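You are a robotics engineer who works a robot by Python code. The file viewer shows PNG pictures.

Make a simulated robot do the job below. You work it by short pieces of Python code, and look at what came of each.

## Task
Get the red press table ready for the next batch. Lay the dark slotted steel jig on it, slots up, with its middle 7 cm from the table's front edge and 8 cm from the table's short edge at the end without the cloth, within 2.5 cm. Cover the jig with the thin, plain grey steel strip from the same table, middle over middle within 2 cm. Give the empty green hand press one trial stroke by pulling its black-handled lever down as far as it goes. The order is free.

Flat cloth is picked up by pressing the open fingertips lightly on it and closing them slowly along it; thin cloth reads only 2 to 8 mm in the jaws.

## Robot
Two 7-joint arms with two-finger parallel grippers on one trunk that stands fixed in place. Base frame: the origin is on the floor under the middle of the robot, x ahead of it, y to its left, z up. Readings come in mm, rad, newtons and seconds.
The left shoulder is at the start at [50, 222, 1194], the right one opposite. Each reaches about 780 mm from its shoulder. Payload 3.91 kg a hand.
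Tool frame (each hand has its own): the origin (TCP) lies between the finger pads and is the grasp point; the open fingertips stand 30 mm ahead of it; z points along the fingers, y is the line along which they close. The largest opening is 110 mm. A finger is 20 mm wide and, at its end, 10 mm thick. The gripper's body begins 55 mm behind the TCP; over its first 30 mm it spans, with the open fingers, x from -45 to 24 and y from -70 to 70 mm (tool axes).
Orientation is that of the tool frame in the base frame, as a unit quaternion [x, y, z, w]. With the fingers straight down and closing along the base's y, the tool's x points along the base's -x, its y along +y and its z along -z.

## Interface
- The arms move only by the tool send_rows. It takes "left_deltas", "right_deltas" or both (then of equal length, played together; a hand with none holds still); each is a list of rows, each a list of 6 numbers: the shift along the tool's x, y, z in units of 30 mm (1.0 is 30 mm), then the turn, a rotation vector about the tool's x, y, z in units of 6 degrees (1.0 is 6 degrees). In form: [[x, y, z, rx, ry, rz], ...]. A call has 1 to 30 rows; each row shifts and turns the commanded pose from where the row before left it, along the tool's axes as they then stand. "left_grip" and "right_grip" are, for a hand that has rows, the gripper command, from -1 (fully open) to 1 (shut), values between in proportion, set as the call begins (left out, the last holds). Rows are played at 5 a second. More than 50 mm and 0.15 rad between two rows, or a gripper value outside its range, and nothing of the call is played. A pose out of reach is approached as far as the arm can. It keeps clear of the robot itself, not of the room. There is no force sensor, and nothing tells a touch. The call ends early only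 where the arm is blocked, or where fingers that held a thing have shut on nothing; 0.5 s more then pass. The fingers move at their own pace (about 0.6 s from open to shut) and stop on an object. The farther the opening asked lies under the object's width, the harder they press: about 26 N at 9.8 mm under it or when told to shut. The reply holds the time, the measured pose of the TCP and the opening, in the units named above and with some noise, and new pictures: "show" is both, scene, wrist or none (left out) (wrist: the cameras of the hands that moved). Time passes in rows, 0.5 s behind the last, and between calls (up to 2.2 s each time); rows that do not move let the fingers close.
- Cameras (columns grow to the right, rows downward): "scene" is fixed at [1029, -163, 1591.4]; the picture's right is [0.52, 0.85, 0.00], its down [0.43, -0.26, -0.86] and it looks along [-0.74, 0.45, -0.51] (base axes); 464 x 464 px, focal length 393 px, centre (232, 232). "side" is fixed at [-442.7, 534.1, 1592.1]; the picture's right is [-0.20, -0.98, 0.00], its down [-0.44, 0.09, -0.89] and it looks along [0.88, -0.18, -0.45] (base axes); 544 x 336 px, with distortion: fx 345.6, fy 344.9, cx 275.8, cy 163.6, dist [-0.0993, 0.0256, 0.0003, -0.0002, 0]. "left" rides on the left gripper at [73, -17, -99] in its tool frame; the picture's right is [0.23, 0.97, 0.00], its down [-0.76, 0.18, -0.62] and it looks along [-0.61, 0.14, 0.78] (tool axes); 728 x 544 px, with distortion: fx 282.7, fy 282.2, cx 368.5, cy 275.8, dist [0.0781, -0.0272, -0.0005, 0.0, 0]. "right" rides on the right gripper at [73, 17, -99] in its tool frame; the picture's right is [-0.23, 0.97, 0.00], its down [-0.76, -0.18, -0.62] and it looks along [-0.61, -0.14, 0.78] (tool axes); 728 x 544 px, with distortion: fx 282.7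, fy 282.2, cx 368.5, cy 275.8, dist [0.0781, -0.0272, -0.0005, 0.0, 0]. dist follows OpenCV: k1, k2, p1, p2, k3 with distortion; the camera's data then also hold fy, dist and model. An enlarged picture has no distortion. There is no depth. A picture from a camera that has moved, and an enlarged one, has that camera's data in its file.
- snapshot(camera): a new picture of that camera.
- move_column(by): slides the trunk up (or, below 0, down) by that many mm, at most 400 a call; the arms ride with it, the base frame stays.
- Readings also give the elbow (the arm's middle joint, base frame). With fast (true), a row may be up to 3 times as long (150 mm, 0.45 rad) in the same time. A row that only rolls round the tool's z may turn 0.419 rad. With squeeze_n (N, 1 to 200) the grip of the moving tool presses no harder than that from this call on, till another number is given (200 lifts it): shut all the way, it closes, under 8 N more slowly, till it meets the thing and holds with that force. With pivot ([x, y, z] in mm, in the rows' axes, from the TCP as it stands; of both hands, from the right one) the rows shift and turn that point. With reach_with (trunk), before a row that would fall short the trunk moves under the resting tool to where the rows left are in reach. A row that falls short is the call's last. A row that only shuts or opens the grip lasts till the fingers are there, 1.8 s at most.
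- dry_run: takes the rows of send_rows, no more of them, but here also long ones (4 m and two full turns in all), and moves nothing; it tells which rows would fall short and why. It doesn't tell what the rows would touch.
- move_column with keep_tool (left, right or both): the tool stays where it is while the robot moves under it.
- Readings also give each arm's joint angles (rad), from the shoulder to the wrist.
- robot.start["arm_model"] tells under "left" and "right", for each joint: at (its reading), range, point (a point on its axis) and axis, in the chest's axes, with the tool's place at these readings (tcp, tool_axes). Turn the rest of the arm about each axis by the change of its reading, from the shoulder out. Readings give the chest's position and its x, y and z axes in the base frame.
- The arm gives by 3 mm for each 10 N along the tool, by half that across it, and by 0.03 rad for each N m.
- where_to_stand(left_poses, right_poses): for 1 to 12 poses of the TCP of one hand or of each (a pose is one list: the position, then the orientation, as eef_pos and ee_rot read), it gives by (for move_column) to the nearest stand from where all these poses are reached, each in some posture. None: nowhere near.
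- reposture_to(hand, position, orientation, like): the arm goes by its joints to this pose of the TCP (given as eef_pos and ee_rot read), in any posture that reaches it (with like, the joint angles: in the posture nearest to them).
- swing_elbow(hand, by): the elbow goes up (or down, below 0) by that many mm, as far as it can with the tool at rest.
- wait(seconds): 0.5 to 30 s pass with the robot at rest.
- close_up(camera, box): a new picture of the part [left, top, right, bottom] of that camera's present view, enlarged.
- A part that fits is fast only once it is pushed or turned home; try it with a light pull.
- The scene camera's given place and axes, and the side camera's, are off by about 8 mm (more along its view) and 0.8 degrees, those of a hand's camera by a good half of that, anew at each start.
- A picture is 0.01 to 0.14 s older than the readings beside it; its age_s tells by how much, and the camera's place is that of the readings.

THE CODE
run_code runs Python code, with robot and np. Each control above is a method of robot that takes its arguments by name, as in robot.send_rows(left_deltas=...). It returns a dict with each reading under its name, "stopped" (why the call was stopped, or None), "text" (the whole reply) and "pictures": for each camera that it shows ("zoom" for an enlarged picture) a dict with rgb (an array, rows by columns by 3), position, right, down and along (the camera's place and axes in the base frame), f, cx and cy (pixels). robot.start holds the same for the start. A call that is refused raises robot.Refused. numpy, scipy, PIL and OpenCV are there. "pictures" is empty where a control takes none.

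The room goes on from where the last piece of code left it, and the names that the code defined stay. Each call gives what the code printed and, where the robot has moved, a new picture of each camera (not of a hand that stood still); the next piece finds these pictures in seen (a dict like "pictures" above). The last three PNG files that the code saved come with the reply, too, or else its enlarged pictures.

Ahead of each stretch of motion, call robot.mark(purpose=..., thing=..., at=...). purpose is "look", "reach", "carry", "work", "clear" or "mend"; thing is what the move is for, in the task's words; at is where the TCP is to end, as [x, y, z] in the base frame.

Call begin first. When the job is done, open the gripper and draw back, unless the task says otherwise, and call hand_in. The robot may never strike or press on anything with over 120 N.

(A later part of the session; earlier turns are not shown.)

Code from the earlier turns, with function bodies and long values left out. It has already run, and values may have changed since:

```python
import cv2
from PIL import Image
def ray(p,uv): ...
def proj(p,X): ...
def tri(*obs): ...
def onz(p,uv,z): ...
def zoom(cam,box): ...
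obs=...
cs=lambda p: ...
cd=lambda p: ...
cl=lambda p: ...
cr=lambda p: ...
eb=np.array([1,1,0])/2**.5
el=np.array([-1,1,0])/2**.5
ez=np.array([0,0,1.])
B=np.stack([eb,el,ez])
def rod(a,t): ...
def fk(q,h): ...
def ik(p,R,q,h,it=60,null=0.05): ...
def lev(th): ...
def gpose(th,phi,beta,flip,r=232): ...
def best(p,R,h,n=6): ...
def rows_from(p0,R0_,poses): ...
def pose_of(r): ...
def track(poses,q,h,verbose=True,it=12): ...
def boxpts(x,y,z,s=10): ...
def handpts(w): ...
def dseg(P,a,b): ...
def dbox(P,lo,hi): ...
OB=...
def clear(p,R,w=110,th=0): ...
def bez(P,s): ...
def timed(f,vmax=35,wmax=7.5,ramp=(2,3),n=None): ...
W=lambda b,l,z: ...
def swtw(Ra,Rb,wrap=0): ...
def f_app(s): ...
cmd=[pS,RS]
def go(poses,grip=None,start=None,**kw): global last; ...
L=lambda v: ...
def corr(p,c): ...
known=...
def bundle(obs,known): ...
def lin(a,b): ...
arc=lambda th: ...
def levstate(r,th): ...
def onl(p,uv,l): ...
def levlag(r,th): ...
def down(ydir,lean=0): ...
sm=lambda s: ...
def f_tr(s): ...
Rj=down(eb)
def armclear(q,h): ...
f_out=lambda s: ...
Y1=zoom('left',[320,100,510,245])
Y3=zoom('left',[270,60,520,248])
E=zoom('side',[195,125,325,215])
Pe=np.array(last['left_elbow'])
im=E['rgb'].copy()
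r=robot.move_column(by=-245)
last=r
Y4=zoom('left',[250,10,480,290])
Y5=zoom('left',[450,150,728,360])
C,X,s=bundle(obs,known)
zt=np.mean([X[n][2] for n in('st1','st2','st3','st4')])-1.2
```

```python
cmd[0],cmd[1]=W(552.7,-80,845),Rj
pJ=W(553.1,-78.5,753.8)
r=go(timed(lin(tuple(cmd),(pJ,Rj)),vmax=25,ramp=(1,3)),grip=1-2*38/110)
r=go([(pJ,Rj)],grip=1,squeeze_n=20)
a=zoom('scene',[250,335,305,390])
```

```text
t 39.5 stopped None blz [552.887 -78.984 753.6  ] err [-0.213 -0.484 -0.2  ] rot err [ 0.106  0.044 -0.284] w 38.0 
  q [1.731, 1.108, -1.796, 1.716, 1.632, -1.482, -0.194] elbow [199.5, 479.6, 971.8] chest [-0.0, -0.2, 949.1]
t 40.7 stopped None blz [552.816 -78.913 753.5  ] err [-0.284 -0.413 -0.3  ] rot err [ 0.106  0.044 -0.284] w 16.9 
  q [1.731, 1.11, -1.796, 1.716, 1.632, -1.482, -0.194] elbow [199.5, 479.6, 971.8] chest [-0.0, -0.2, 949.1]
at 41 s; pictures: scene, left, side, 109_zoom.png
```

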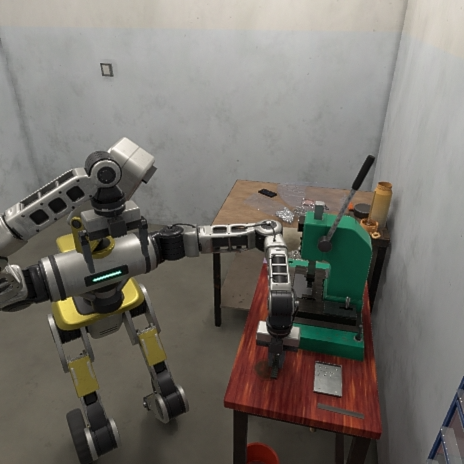

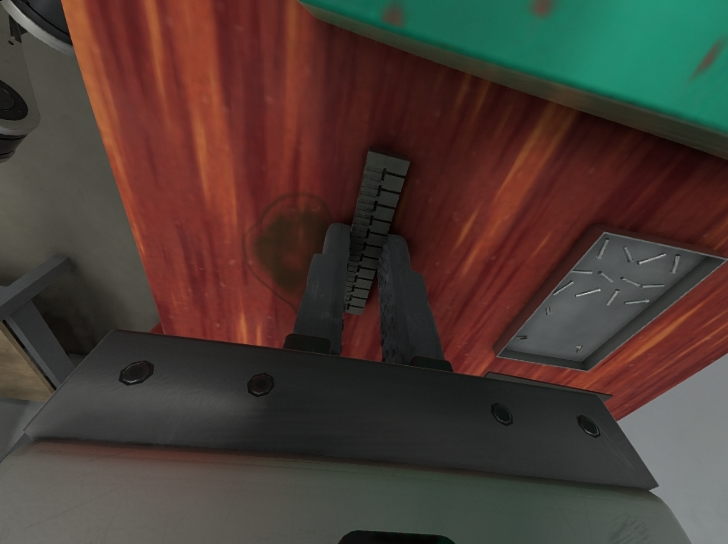

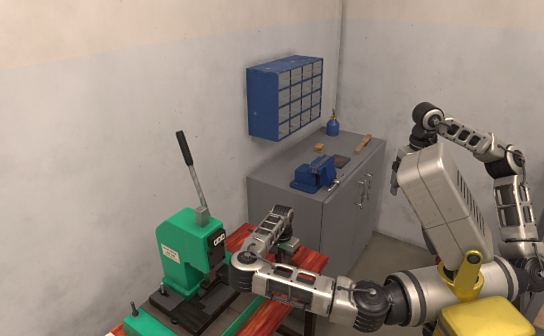

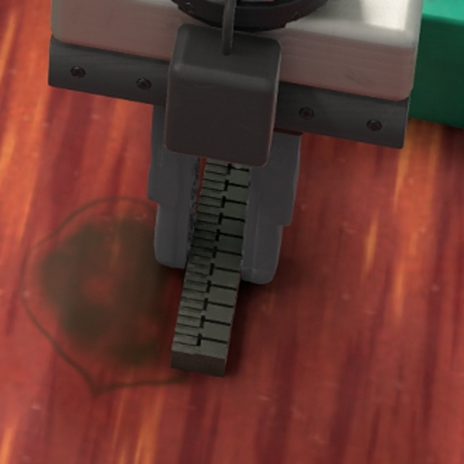

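```python
Y6=zoom('left',[260,140,500,320])
pT=W(510.3,-137,753.5)
robot.mark(purpose='carry',thing='dark slotted steel jig',at=L(pT))
path=timed(lambda s:(bez([pJ,pJ+38*ez,pT+38*ez,pT],s),Rj),vmax=17,ramp=(2,3))
r=go(path)
a=zoom('scene',[235,345,295,405]);Y7=zoom('left',[260,140,500,320])
```

```text
t 42.9 stopped None blz [ 509.824 -137.744  753.8  ] err [-0.476 -0.744  0.3  ] rot err [ 0.168  0.194 -0.284] w 16.9 
  q [1.742, 0.937, -1.81, 1.733, 1.658, -1.457, -0.01] elbow [241.4, 451.1, 973.9] chest [0.1, 0.3, 948.1]
at 43 s; pictures: scene, left, side, 111_zoom.png, 113_zoom.png, 114_zoom.png
```

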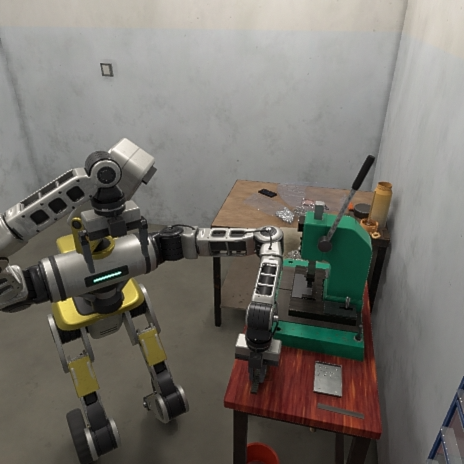

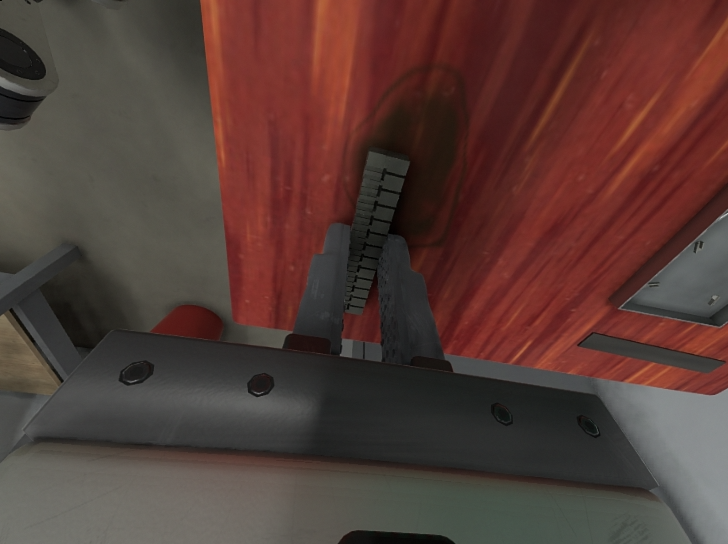

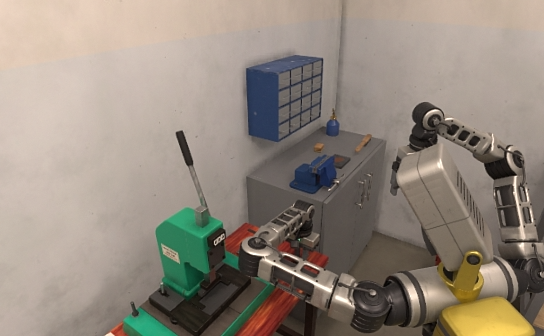

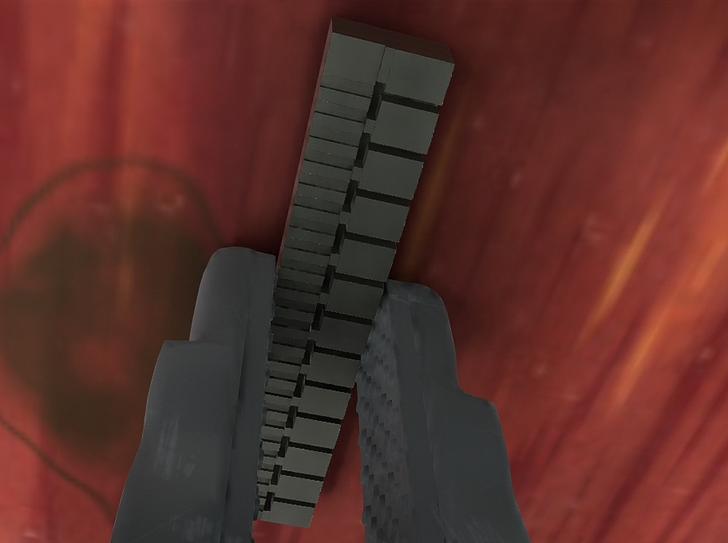

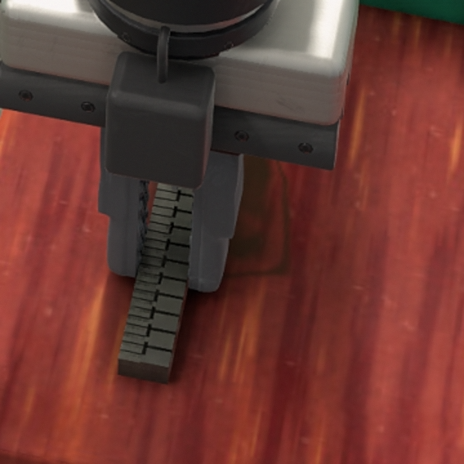

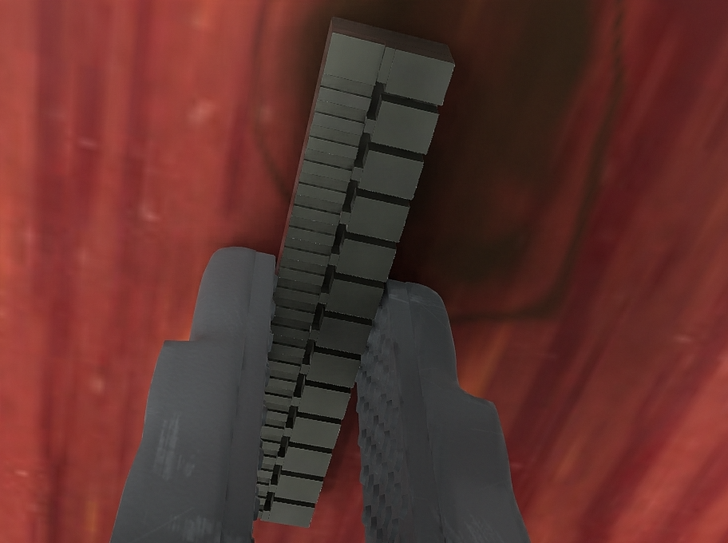

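```python
Y8=zoom('left',[560,290,728,416])
sc=np.mean([X[n] for n in('st1','st2','st3','st4')],0);ds=(X['st3']+X['st4']-X['st1']-X['st2']);ds[2]=0;ds/=np.linalg.norm(ds)
ns=np.cross(ez,ds);Rst=down(ns);print(B@sc,B@ds,B@ns)
def spt(off,z):
    p=sc-off*ds;p[2]=z;return p
for off in (28,32,35,38):
    pA=spt(off,768)
    f=lambda s:(bez([pT,pT+62*ez,pA+40*ez-30*eb,pA],s),rod(ez,np.arctan2(ns@el,ns@eb)*sm((s-.08)/.88))@Rj)
    path=timed(f,vmax=28,wmax=8,ramp=(2,3))
    print(off,len(path),robot.dry_run(left_deltas=rows_from(*cmd,path+[(spt(off,749),Rst)]))['text'])
    q=track(path,np.array(last['left_joint angles']),949,verbose=False);print(q,min([clear(*x,w=30) for x in path],key=lambda a:a[1]))
for n in('st1','st2','st3','st4','trayA'):print(n,proj(cl(Y8),X[n]))
```

```text
[ 726.833 -180.689  723.407] [ 0.999 -0.049  0.   ] [0.049 0.999 0.   ]
28 15 every row is in reach
[ 1.598  0.344 -1.686  0.193  1.681 -1.575  0.584] ('tray', 6)
32 15 every row is in reach
[ 1.598  0.335 -1.693  0.181  1.687 -1.576  0.581] ('tray', 6)
35 15 every row is in reach
[ 1.609  0.406 -1.703  0.332  1.693 -1.566  0.66 ] ('tray', 6)
38 15 every row is in reach
[ 1.616  0.441 -1.71   0.409  1.697 -1.56   0.701] ('tray', 6)
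st1 [ 98.99  250.902]
st2 [161.885 196.891]
st3 [708.914 311.948]
st4 [630.466 359.052]
trayA [268.266  86.38 ]
at 43 s; pictures: scene, side, 116_zoom.png
```

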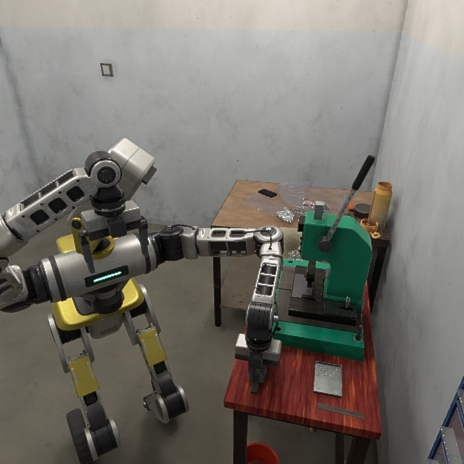

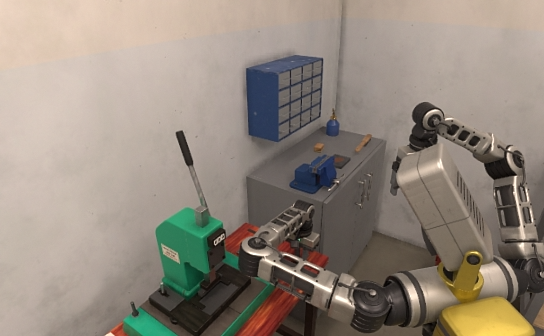

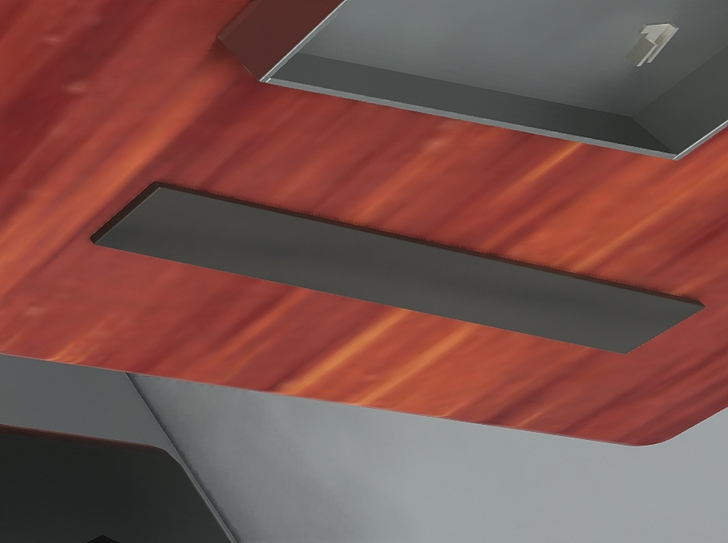

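```python
OB['tray']=((658,-143.5,720),(729,-42,732))
off=35;pA=spt(off,768)
f=lambda s:(bez([pT,pT+62*ez,pA+40*ez-30*eb,pA],s),rod(ez,np.arctan2(ns@el,ns@eb)*sm((s-.1)/.87))@Rj)
path=timed(f,vmax=28,wmax=8,ramp=(2,3))
print([np.round(B@p[0]) for p in path[:4]])
robot.mark(purpose='clear',thing='dark slotted steel jig',at=L(pT))
r=go([(pT,Rj)],grip=1-2*32/110)
robot.mark(purpose='reach',thing='thin plain grey steel strip',at=L(spt(off,751)))
r=go(path)
Y9=zoom('left',[250,150,490,330]);a=zoom('scene',[300,375,370,445]);b=zoom('scene',[220,350,300,430])
```

```text
[array([ 511., -137.,  762.]), array([ 521., -140.,  778.]), array([ 538., -145.,  789.]), array([ 553., -148.,  794.])]
t 43.5 stopped None blz [ 509.824 -137.744  753.9  ] err [-0.476 -0.744  0.4  ] rot err [-0.044  0.106 -0.284] w 31.9 
  q [1.742, 0.937, -1.81, 1.733, 1.658, -1.457, -0.01] elbow [241.4, 451.1, 973.9] chest [0.1, 0.3, 948.1]
t 47.0 stopped None blz [ 691.268 -178.615  767.6  ] err [-0.608  0.36  -0.4  ] rot err [ 0.21  -0.093  0.005] w 31.9 
  q [1.634, 0.422, -1.822, 0.38, 1.798, -1.545, 0.682] elbow [329.8, 326.4, 960.4] chest [0.9, 0.7, 948.1]
at 47 s; pictures: scene, left, side, 124_zoom.png, 125_zoom.png, 126_zoom.png
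```

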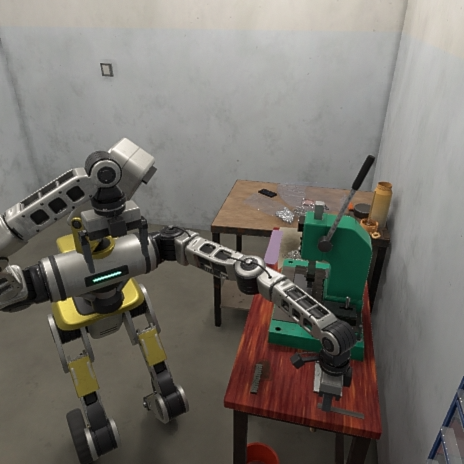

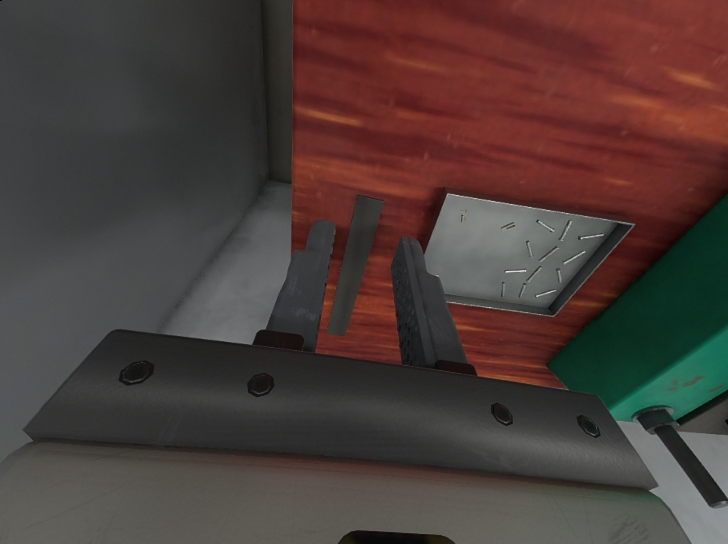

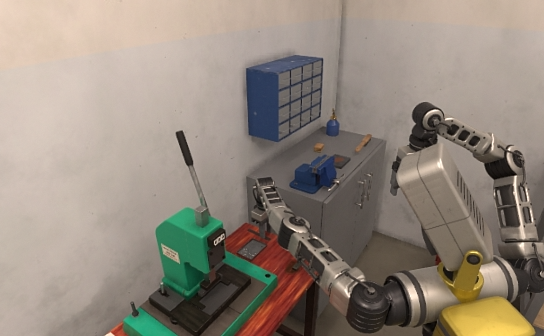

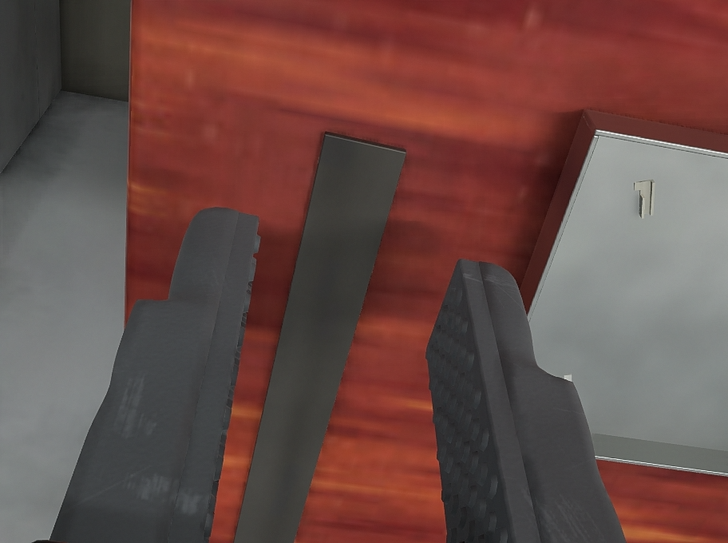

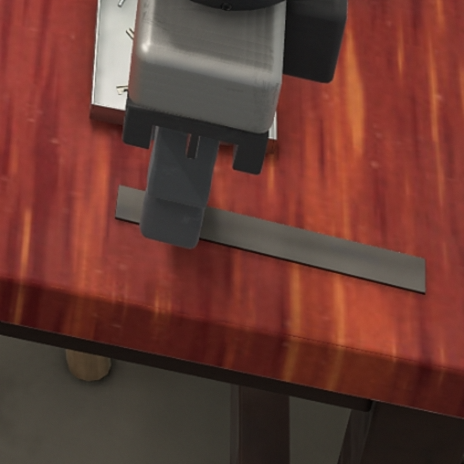

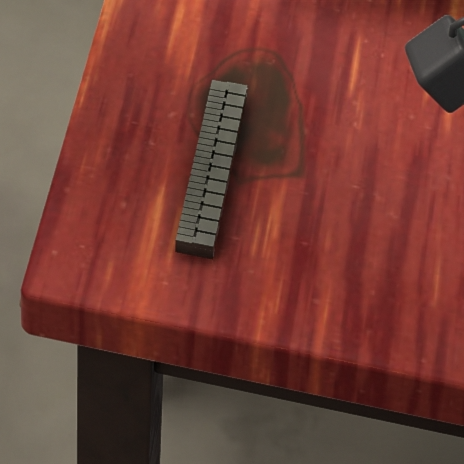

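```python
Js=b
p,R=pose_of(last)
for uv in((325,135),(405,154)):print(R.T@(onz(cl(Y9),uv,723.4)-p))
for uv in((327,333),(345,335)):print(R.T@(onz(cl(seen['left']),uv,723.4)-p))
print(tri((cl(Y9),(325,135)),(cl(Y8),(95,244))),tri((cl(Y9),(405,154)),(cl(Y8),(160,187))))
jc=[B@onz(cs(Js),uv,730.2) for uv in((176,239),(214,245),(248,85),(212,80))];print(jc,np.mean(jc,0))
```

```text
[20.367 -7.838 44.142]
[20.17   6.063 44.194]
[-88.07   -7.367  44.3  ]
[-87.466   5.962  44.349]
(array([605.616, 343.802, 721.903]), [0.12308558391121509, 0.12308558391130935]) (array([596.365, 354.398, 721.664]), [0.07798147408745197, 0.07798147408752656])
[array([ 501.345, -181.501,  730.2  ]), array([ 518.24, -180.68,  730.2 ]), array([518.125, -89.448, 730.2  ]), array([500.969, -90.44 , 730.2  ])] [ 509.67  -135.517  730.2  ]
at 47 s; pictures: none, as the robot has not moved
```

```python
pG=spt(off,748.6)-0.5*ns
r=go(timed(lin(tuple(cmd),(pG,Rst)),vmax=10,ramp=(0,3)),grip=1-2*24/110)
Y10=zoom('left',[290,170,450,290]);a=zoom('scene',[310,385,350,425])
```

```text
t 48.0 stopped None blz [ 690.56  -179.322  748.8  ] err [-1.29   0.152  0.2  ] rot err [-0.093 -0.209 -0.143] w 24.3 
  q [1.604, 0.431, -1.812, 0.394, 1.791, -1.51, 0.688] elbow [325.5, 329.6, 950.5] chest [0.7, 0.5, 948.2]
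at 48 s; pictures: scene, left, side, 129_zoom.png, 130_zoom.png
```

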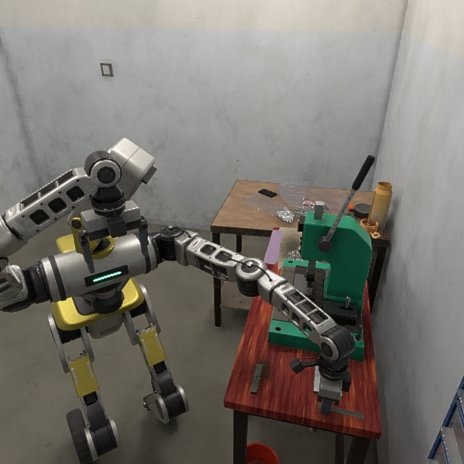

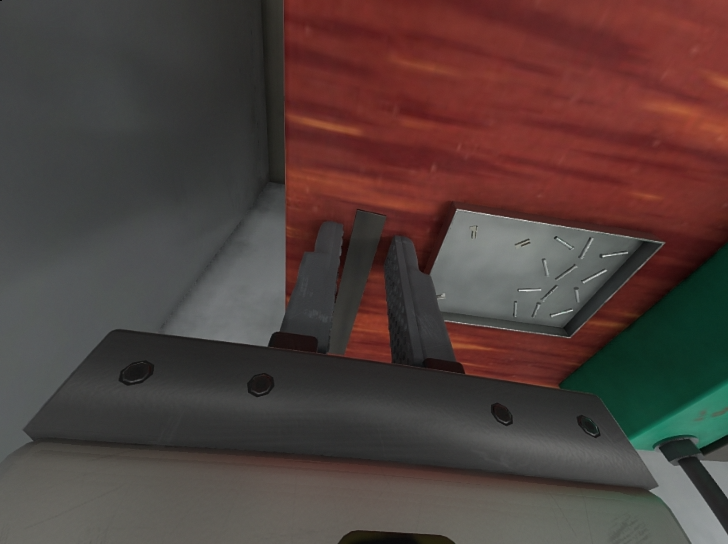

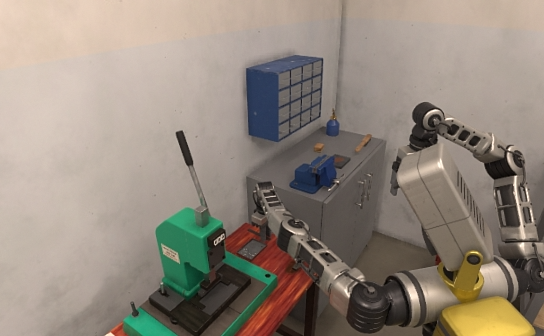

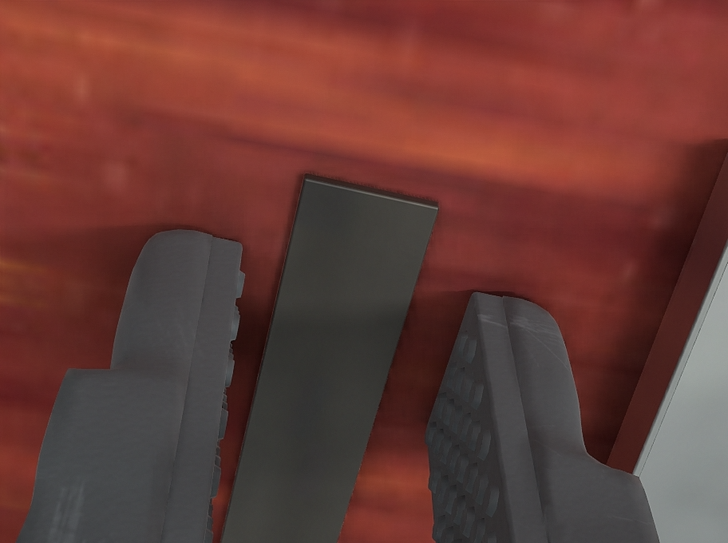

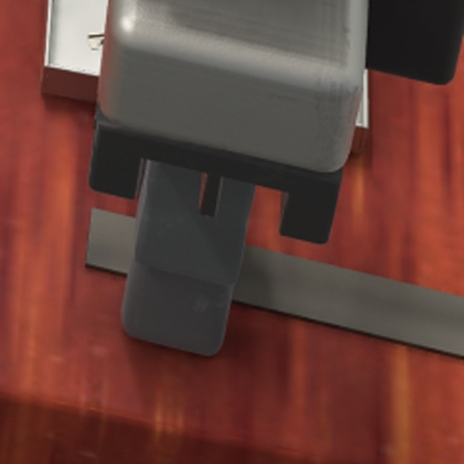

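```python
def avgpose(n=6):
    P=[]
    for i in range(n):
        s_=robot.snapshot(camera='left');pc=s_['pictures']['left']
        P.append(s_['left_eef_pos'] if 'left_eef_pos' in s_ else pc['position'])
    return B@np.mean(P,0),np.std(P,0)
pG=spt(off,746.6)-0.5*ns
r=go([(pG,Rst)])
Y11=zoom('left',[290,170,450,290]);a2=zoom('scene',[310,385,350,425])
def flow(A,Bp,box):
    g=[cv2.cvtColor(x['rgb'],cv2.COLOR_RGB2GRAY).astype(np.float32)[box[1]:box[3],box[0]:box[2]] for x in(A,Bp)]
    M=np.eye(2,3,dtype=np.float32);_,M=cv2.findTransformECC(g[0],g[1],M,cv2.MOTION_TRANSLATION,(3,100,1e-5),None,9);return M[:,2]
print(flow(Y10,Y11,(270,140,470,240)),flow(a,a2,(110,20,340,190)))
```

```text
t 48.6 stopped None blz [ 690.49 -179.11  748.9 ] err [-1.361  0.364  2.3  ] rot err [-0.139 -0.314 -0.143] w 23.7 
  q [1.604, 0.436, -1.81, 0.405, 1.789, -1.506, 0.693] elbow [326.8, 331.9, 953.7] chest [0.5, 0.4, 948.2]
[-1.374 -0.125] [-0.886 -1.002]
at 49 s; pictures: scene, side, 133_zoom.png, 134_zoom.png
```

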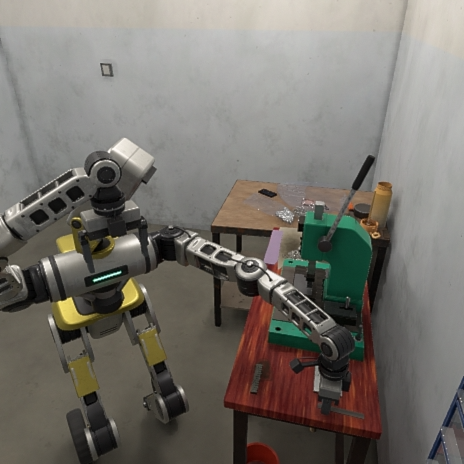

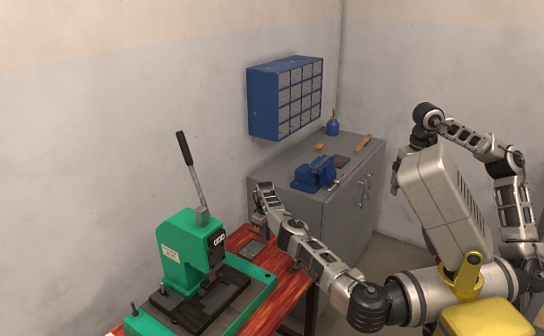

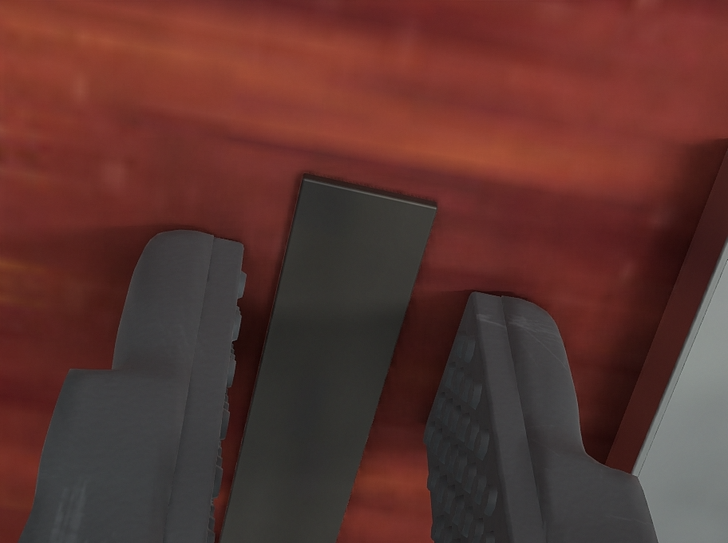

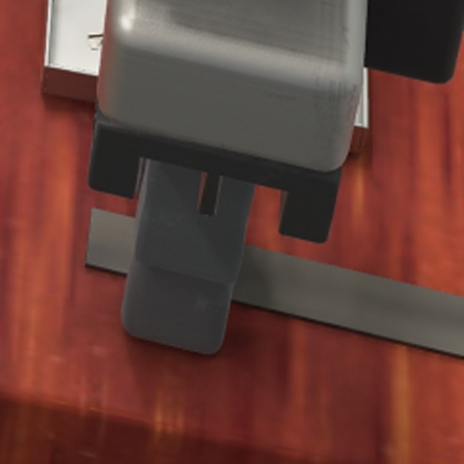

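```python
pG=spt(off,747.3)-0.5*ns
r=go([(pG,Rst)],grip=1,squeeze_n=26)
Y12=zoom('left',[270,190,490,355])
if 10<r['left_width']<15:
    pP=W(509.8,-136.5+36,758.5)
    robot.mark(purpose='carry',thing='thin plain grey steel strip',at=L(pP))
    r=go([(pG+z*ez-d*ds,Rst) for z,d in((3,0),(8,0),(15,1),(22,4))])
    Y13=zoom('left',[270,190,490,355])
a=zoom('scene',[300,370,370,440])
```

```text
t 49.2 stopped None blz [ 690.843 -179.464  748.8  ] err [-1.008  0.011  1.5  ] rot err [-0.046 -0.105 -0.143] w 13.4 
  q [1.6, 0.424, -1.808, 0.379, 1.789, -1.513, 0.679] elbow [328.4, 328.1, 952.5] chest [0.6, 0.4, 948.1]
t 50.4 stopped None blz [ 686.813 -178.12   769.9  ] err [-1.043  1.158  0.6  ] rot err [-0.105  0.046  0.112] w 13.4 
  q [1.646, 0.468, -1.799, 0.476, 1.775, -1.539, 0.733] elbow [325.2, 338.2, 962.7] chest [1.1, 0.6, 948.1]
at 50 s; pictures: scene, left, side, 137_zoom.png, 139_zoom.png, 140_zoom.png
```

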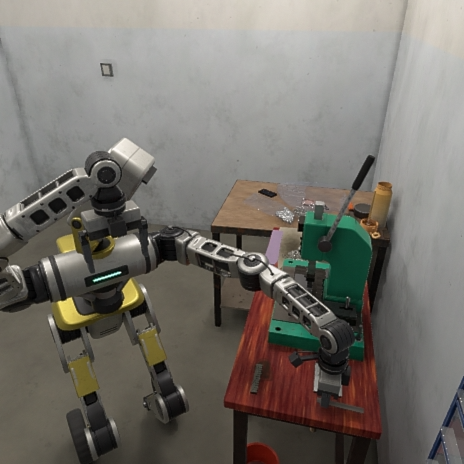

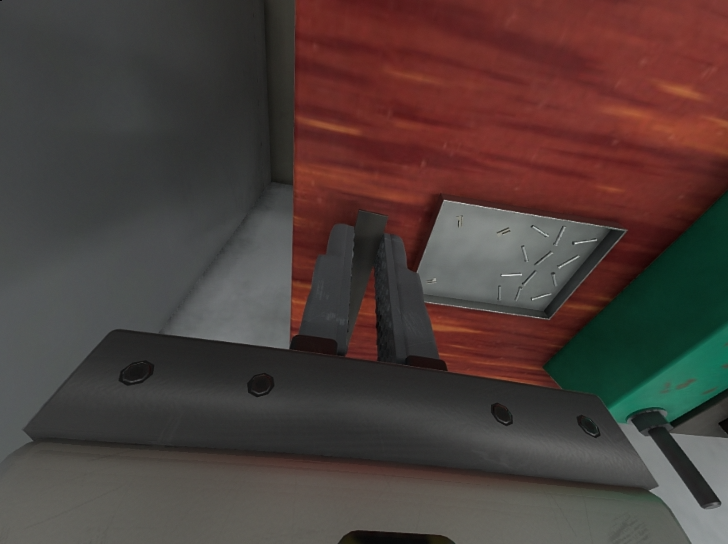

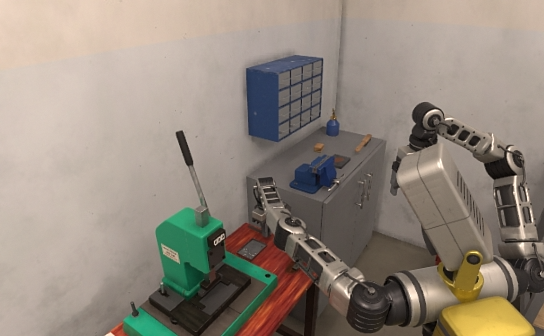

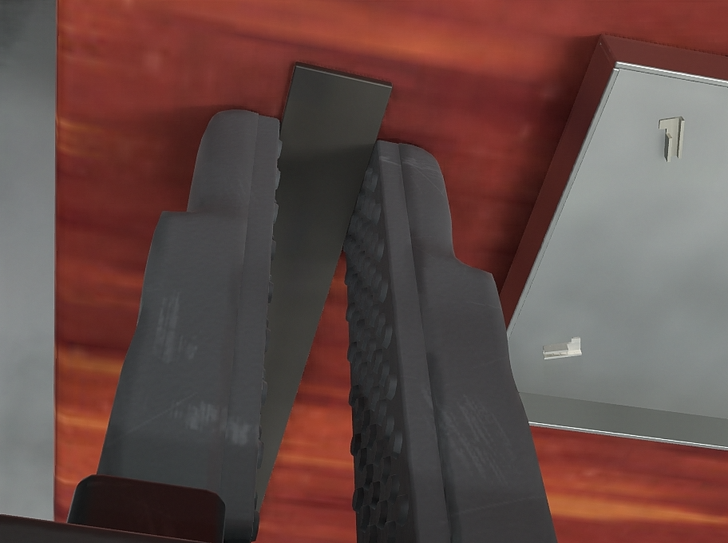

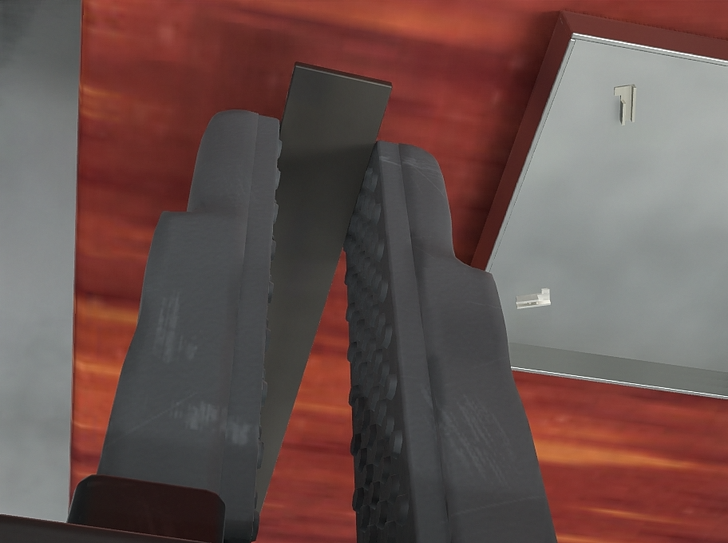

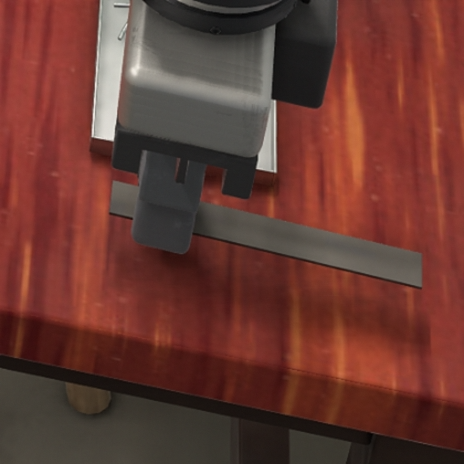

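```python
pc=cmd[0].copy();pH=W(510,-100.8,765)
ang=np.arctan2(ns@el,ns@eb)
f=lambda s:(bez([pc,pc+18*ez-40*eb,pH+32*ez+12*eb,pH],s),rod(ez,ang*(1-sm(s/.92)))@Rj)
path=timed(f,vmax=22,wmax=6.5,ramp=(2,3));print(len(path))
d=robot.dry_run(left_deltas=rows_from(*cmd,path))['text'];print(d)
r=go(path)
Y14=zoom('left',[270,190,490,355]);a=zoom('scene',[228,345,288,405]);b=zoom('side',[265,240,335,290])
```

```text
17
every row is in reach
t 54.1 stopped None blz [510.036 -99.914 764.3  ] err [ 0.036  0.886 -0.7  ] rot err [-0.026  0.362 -0.178] w 13.4 
  q [1.763, 1.066, -1.796, 1.833, 1.649, -1.492, -0.035] elbow [209.5, 473.1, 975.6] chest [-0.0, -0.2, 950.9]
at 54 s; pictures: scene, left, side, 144_zoom.png, 145_zoom.png, 146_zoom.png
```

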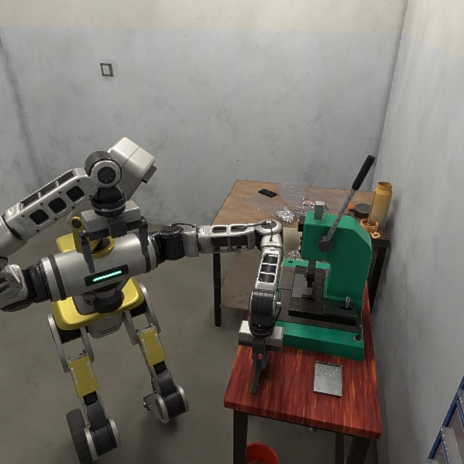

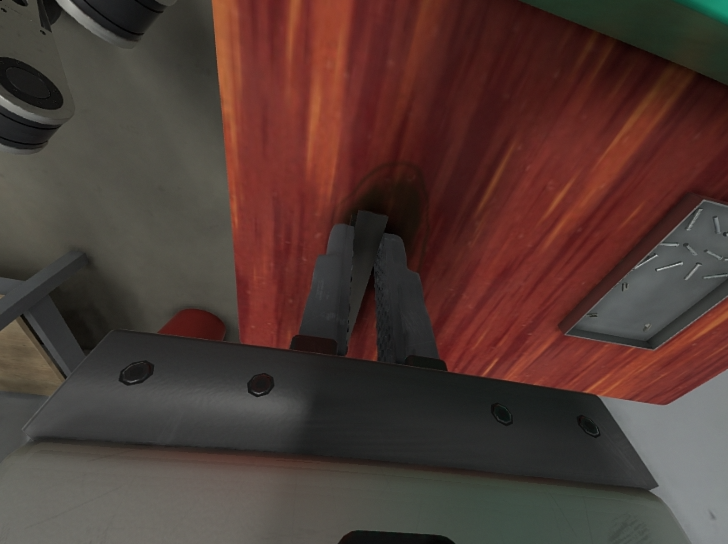

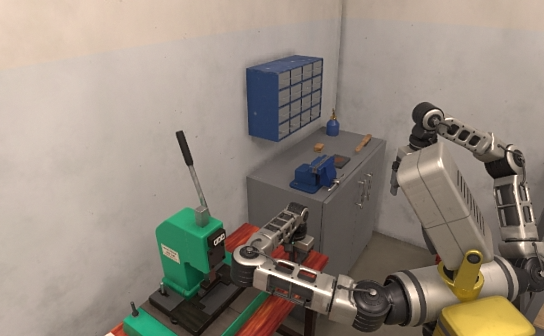

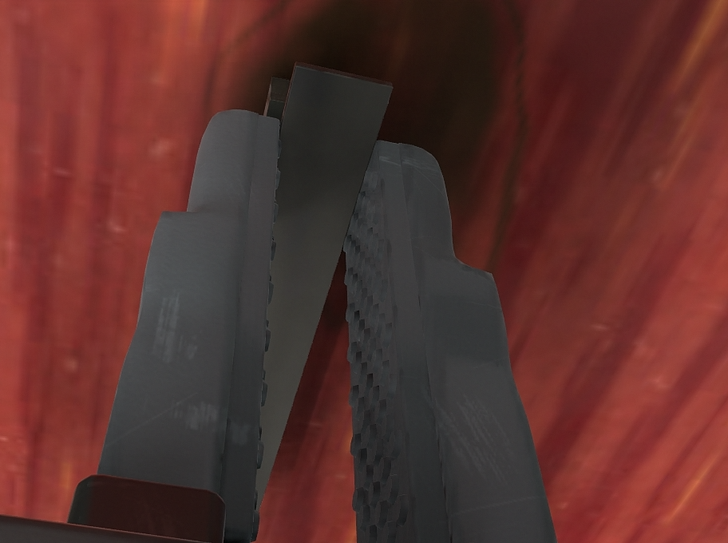

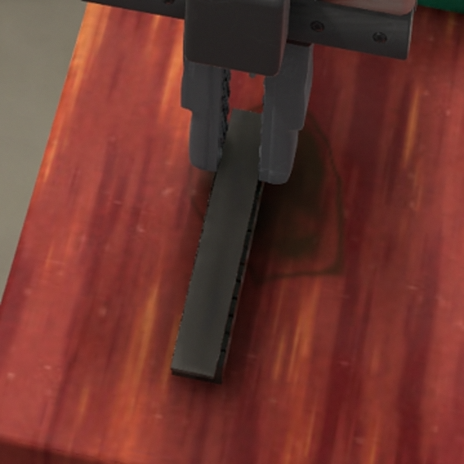

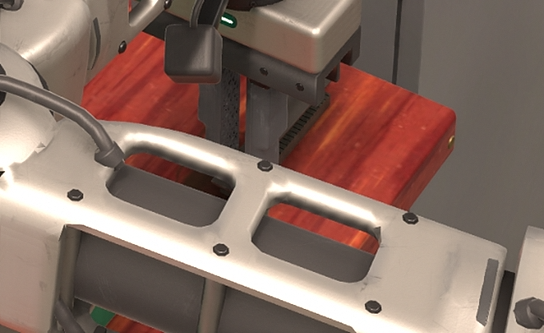

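```python
zs=723.4+(764.3-748.8)
pts=[B@onz(cs(a),uv,zs) for uv in((172,369),(215,376),(236,110))];print(pts)
print(jc)
p,R=pose_of(last)
print([B@onz(cl(Y14),uv,zs-1.6) for uv in((295,66),(392,86))],B@onz(cl(Y14),(273,95),728.6))
print([B@onz(cl(Y7),uv,728.6) for uv in((331,32),(454,63),(311,526))])
```

```text
[array([ 503.065, -192.627,  738.9  ]), array([ 517.221, -192.009,  738.9  ]), array([504.526, -81.07 , 738.9  ])]
[array([ 501.345, -181.501,  730.2  ]), array([ 518.24, -180.68,  730.2 ]), array([518.125, -89.448, 730.2  ]), array([500.969, -90.44 , 730.2  ])]
[array([503.028, -80.191, 737.3  ]), array([517.237, -80.049, 737.3  ])] [501.364 -89.771 728.6  ]
[array([500.864, -90.632, 728.6  ]), array([517.926, -90.675, 728.6  ]), array([ 518.621, -182.197,  728.6  ])]
at 54 s; pictures: none, as the robot has not moved
```

```python
pP=W(509.5,-100.6,757.4)
r=go([(pH+(pP-pH)*s_,Rj) for s_ in(.5,.85,1)])
Y15=zoom('left',[270,190,490,355]);a=zoom('scene',[235,358,281,404]);b=zoom('side',[280,250,320,280])
```

```text
t 54.9 stopped None blz [ 509.117 -100.409  759.   ] err [-0.383  0.191  1.6  ] rot err [ 0.062  0.15  -0.284] w 13.4 
  q [1.749, 1.065, -1.799, 1.838, 1.637, -1.478, -0.028] elbow [212.2, 476.0, 974.8] chest [-0.3, -0.3, 951.0]
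at 55 s; pictures: scene, left, side, 149_zoom.png, 150_zoom.png, 151_zoom.png
```

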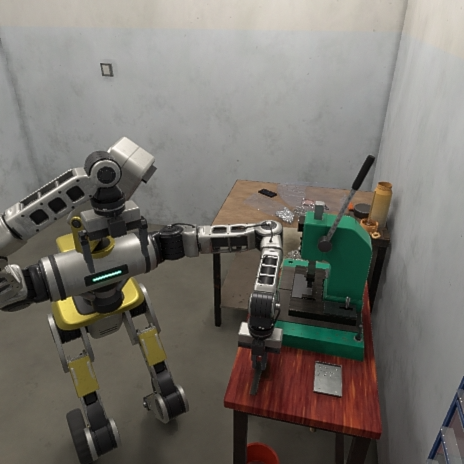

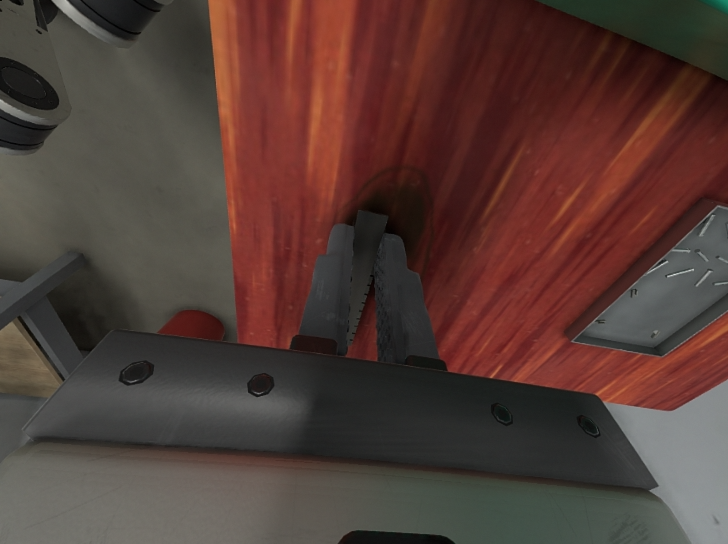

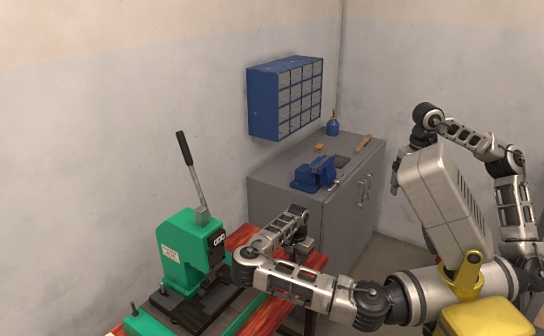

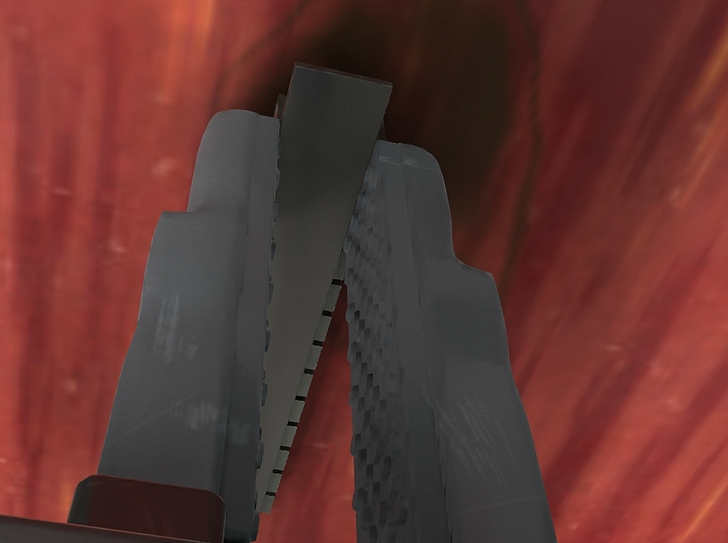

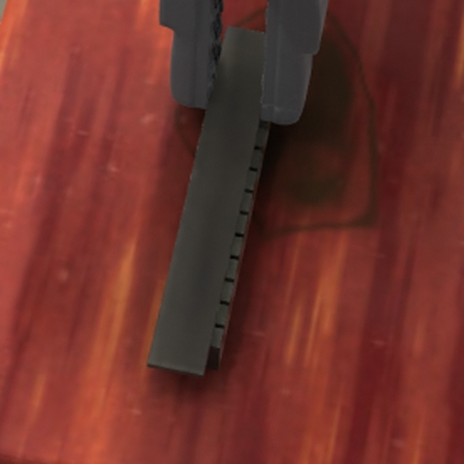

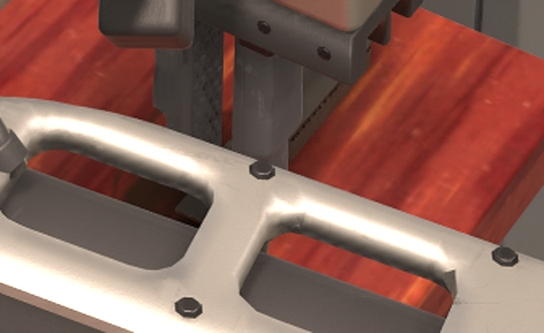

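```python
pR=W(509.5,-100.6,759.1);pE=W(462,-92,890)
robot.mark(purpose='clear',thing='thin plain grey steel strip',at=L(pE))
r=go([(pR,Rj)])
r=go([(pR,Rj)],grip=1-2*36/110)
path=timed(lambda s:(bez([pR,pR+80*ez,pE],s),Rj),vmax=26,ramp=(3,2))
print(robot.dry_run(left_deltas=rows_from(*cmd,path))['text'])
r=go(path,grip=-1)
Fs=zoom('scene',[215,335,305,425]);Fl=zoom('left',[290,130,530,310]);Fa=zoom('scene',[200,140,420,450])
```

```text
t 55.3 stopped None blz [ 509.117 -100.409  759.   ] err [-0.383  0.191 -0.1  ] rot err [ 0.062  0.15  -0.284] w 13.4 
  q [1.749, 1.065, -1.799, 1.838, 1.639, -1.478, -0.028] elbow [212.2, 476.0, 974.8] chest [-0.2, -0.2, 950.9]
t 55.9 stopped None blz [ 509.329 -100.904  758.9  ] err [-0.171 -0.304 -0.2  ] rot err [ 0.062  0.15  -0.284] w 36.2 
  q [1.749, 1.063, -1.798, 1.836, 1.639, -1.478, -0.028] elbow [212.2, 476.0, 974.8] chest [-0.1, -0.2, 950.9]
every row is in reach
t 58.1 stopped None blz [461.458 -90.934 889.8  ] err [-0.542  1.066 -0.2  ] rot err [ 0.062  0.15  -0.284] w 109.6 
  q [2.025, 1.047, -1.672, 1.923, 1.89, -1.765, 0.108] elbow [199.7, 468.7, 1019.3] chest [-0.5, -0.7, 947.1]
at 58 s; pictures: scene, left, side, 157_zoom.png, 158_zoom.png, 159_zoom.png
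```

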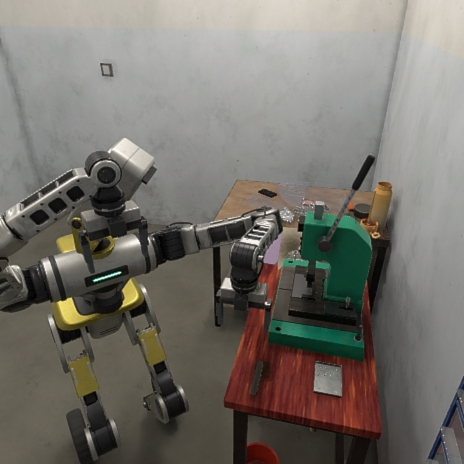

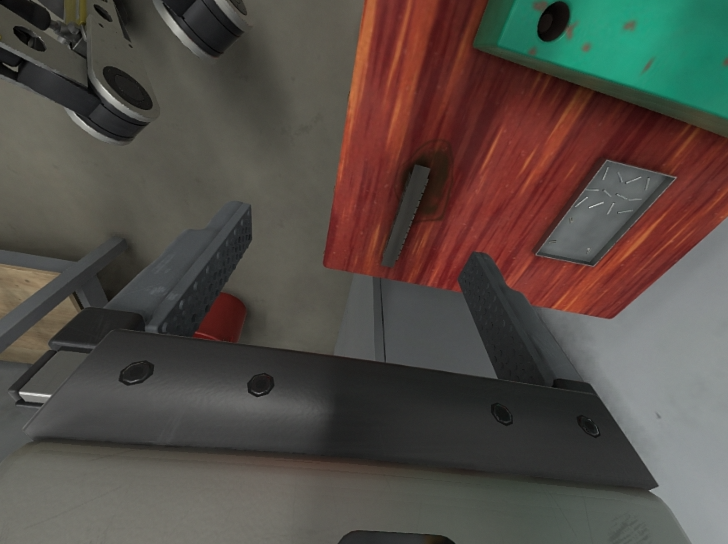

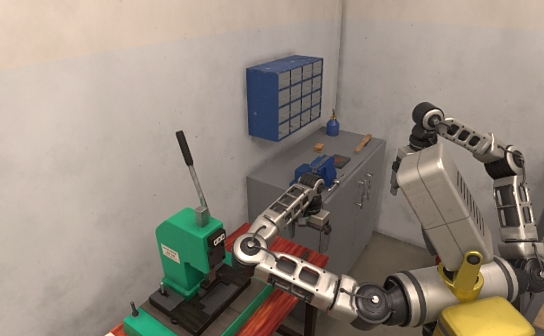

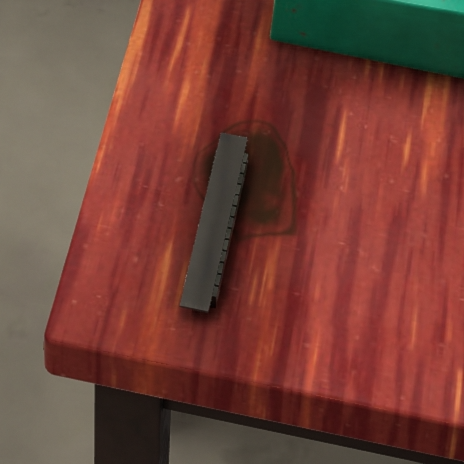

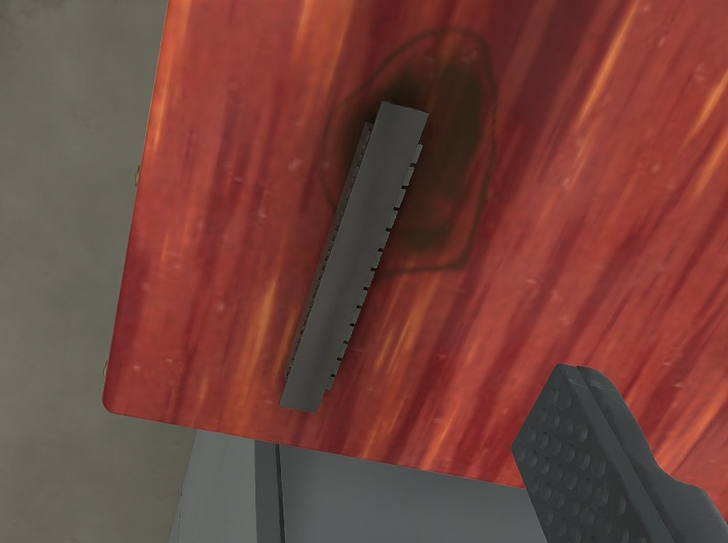

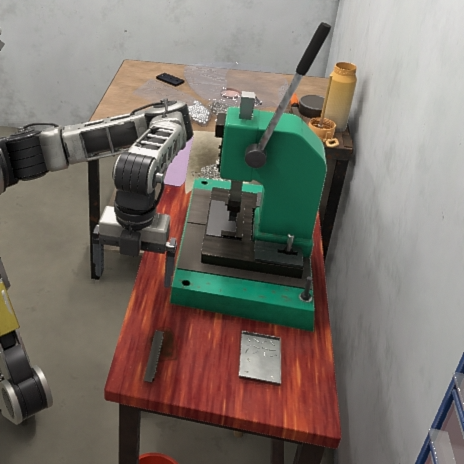

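```python
c=cl(Fl)
S_=np.array([B@onz(c,uv,730.5) for uv in((381,102),(429,114),(318,413),(280,405))])
J_=np.array([B@onz(c,uv,729) for uv in((422,146),(331,391))])
fe=np.array([B@onz(c,uv,720.5) for uv in((165,10),(103,398))]);se=np.array([B@onz(c,uv,720.5) for uv in((120,415),(520,488))])
print(S_,J_,fe,se)
jm=np.array([J_[:,0].mean()-8.4,J_[:,1].mean()])
print('jig from front',jm[0]-fe[:,0].mean(),'from short',jm[1]-se[:,1].mean(),'strip offset',S_.mean(0)[:2]-jm)
print('tray',[B@onz(cl(seen['left']),uv,730.5) for uv in((536,254),(606,160))])
```

```text
[[ 504.072  -82.119  730.5  ]
 [ 518.788  -82.161  730.5  ]
 [ 518.113 -193.655  730.5  ]
 [ 503.531 -193.293  730.5  ]] [[ 520.584  -91.914  729.   ]
 [ 520.315 -184.053  729.   ]] [[ 438.964  -74.673  720.5  ]
 [ 439.931 -212.223  720.5  ]] [[ 447.334 -218.73   720.5  ]
 [ 612.848 -218.828  720.5  ]]
jig from front 72.60197130078302 from short 80.79521451835234 strip offset [-0.923  0.177]
tray [array([ 660.626, -142.27 ,  730.5  ]), array([660.053, -44.586, 730.5  ])]
at 58 s; pictures: none, as the robot has not moved
```

Request:
hand_in()

```text
Handed in.
```

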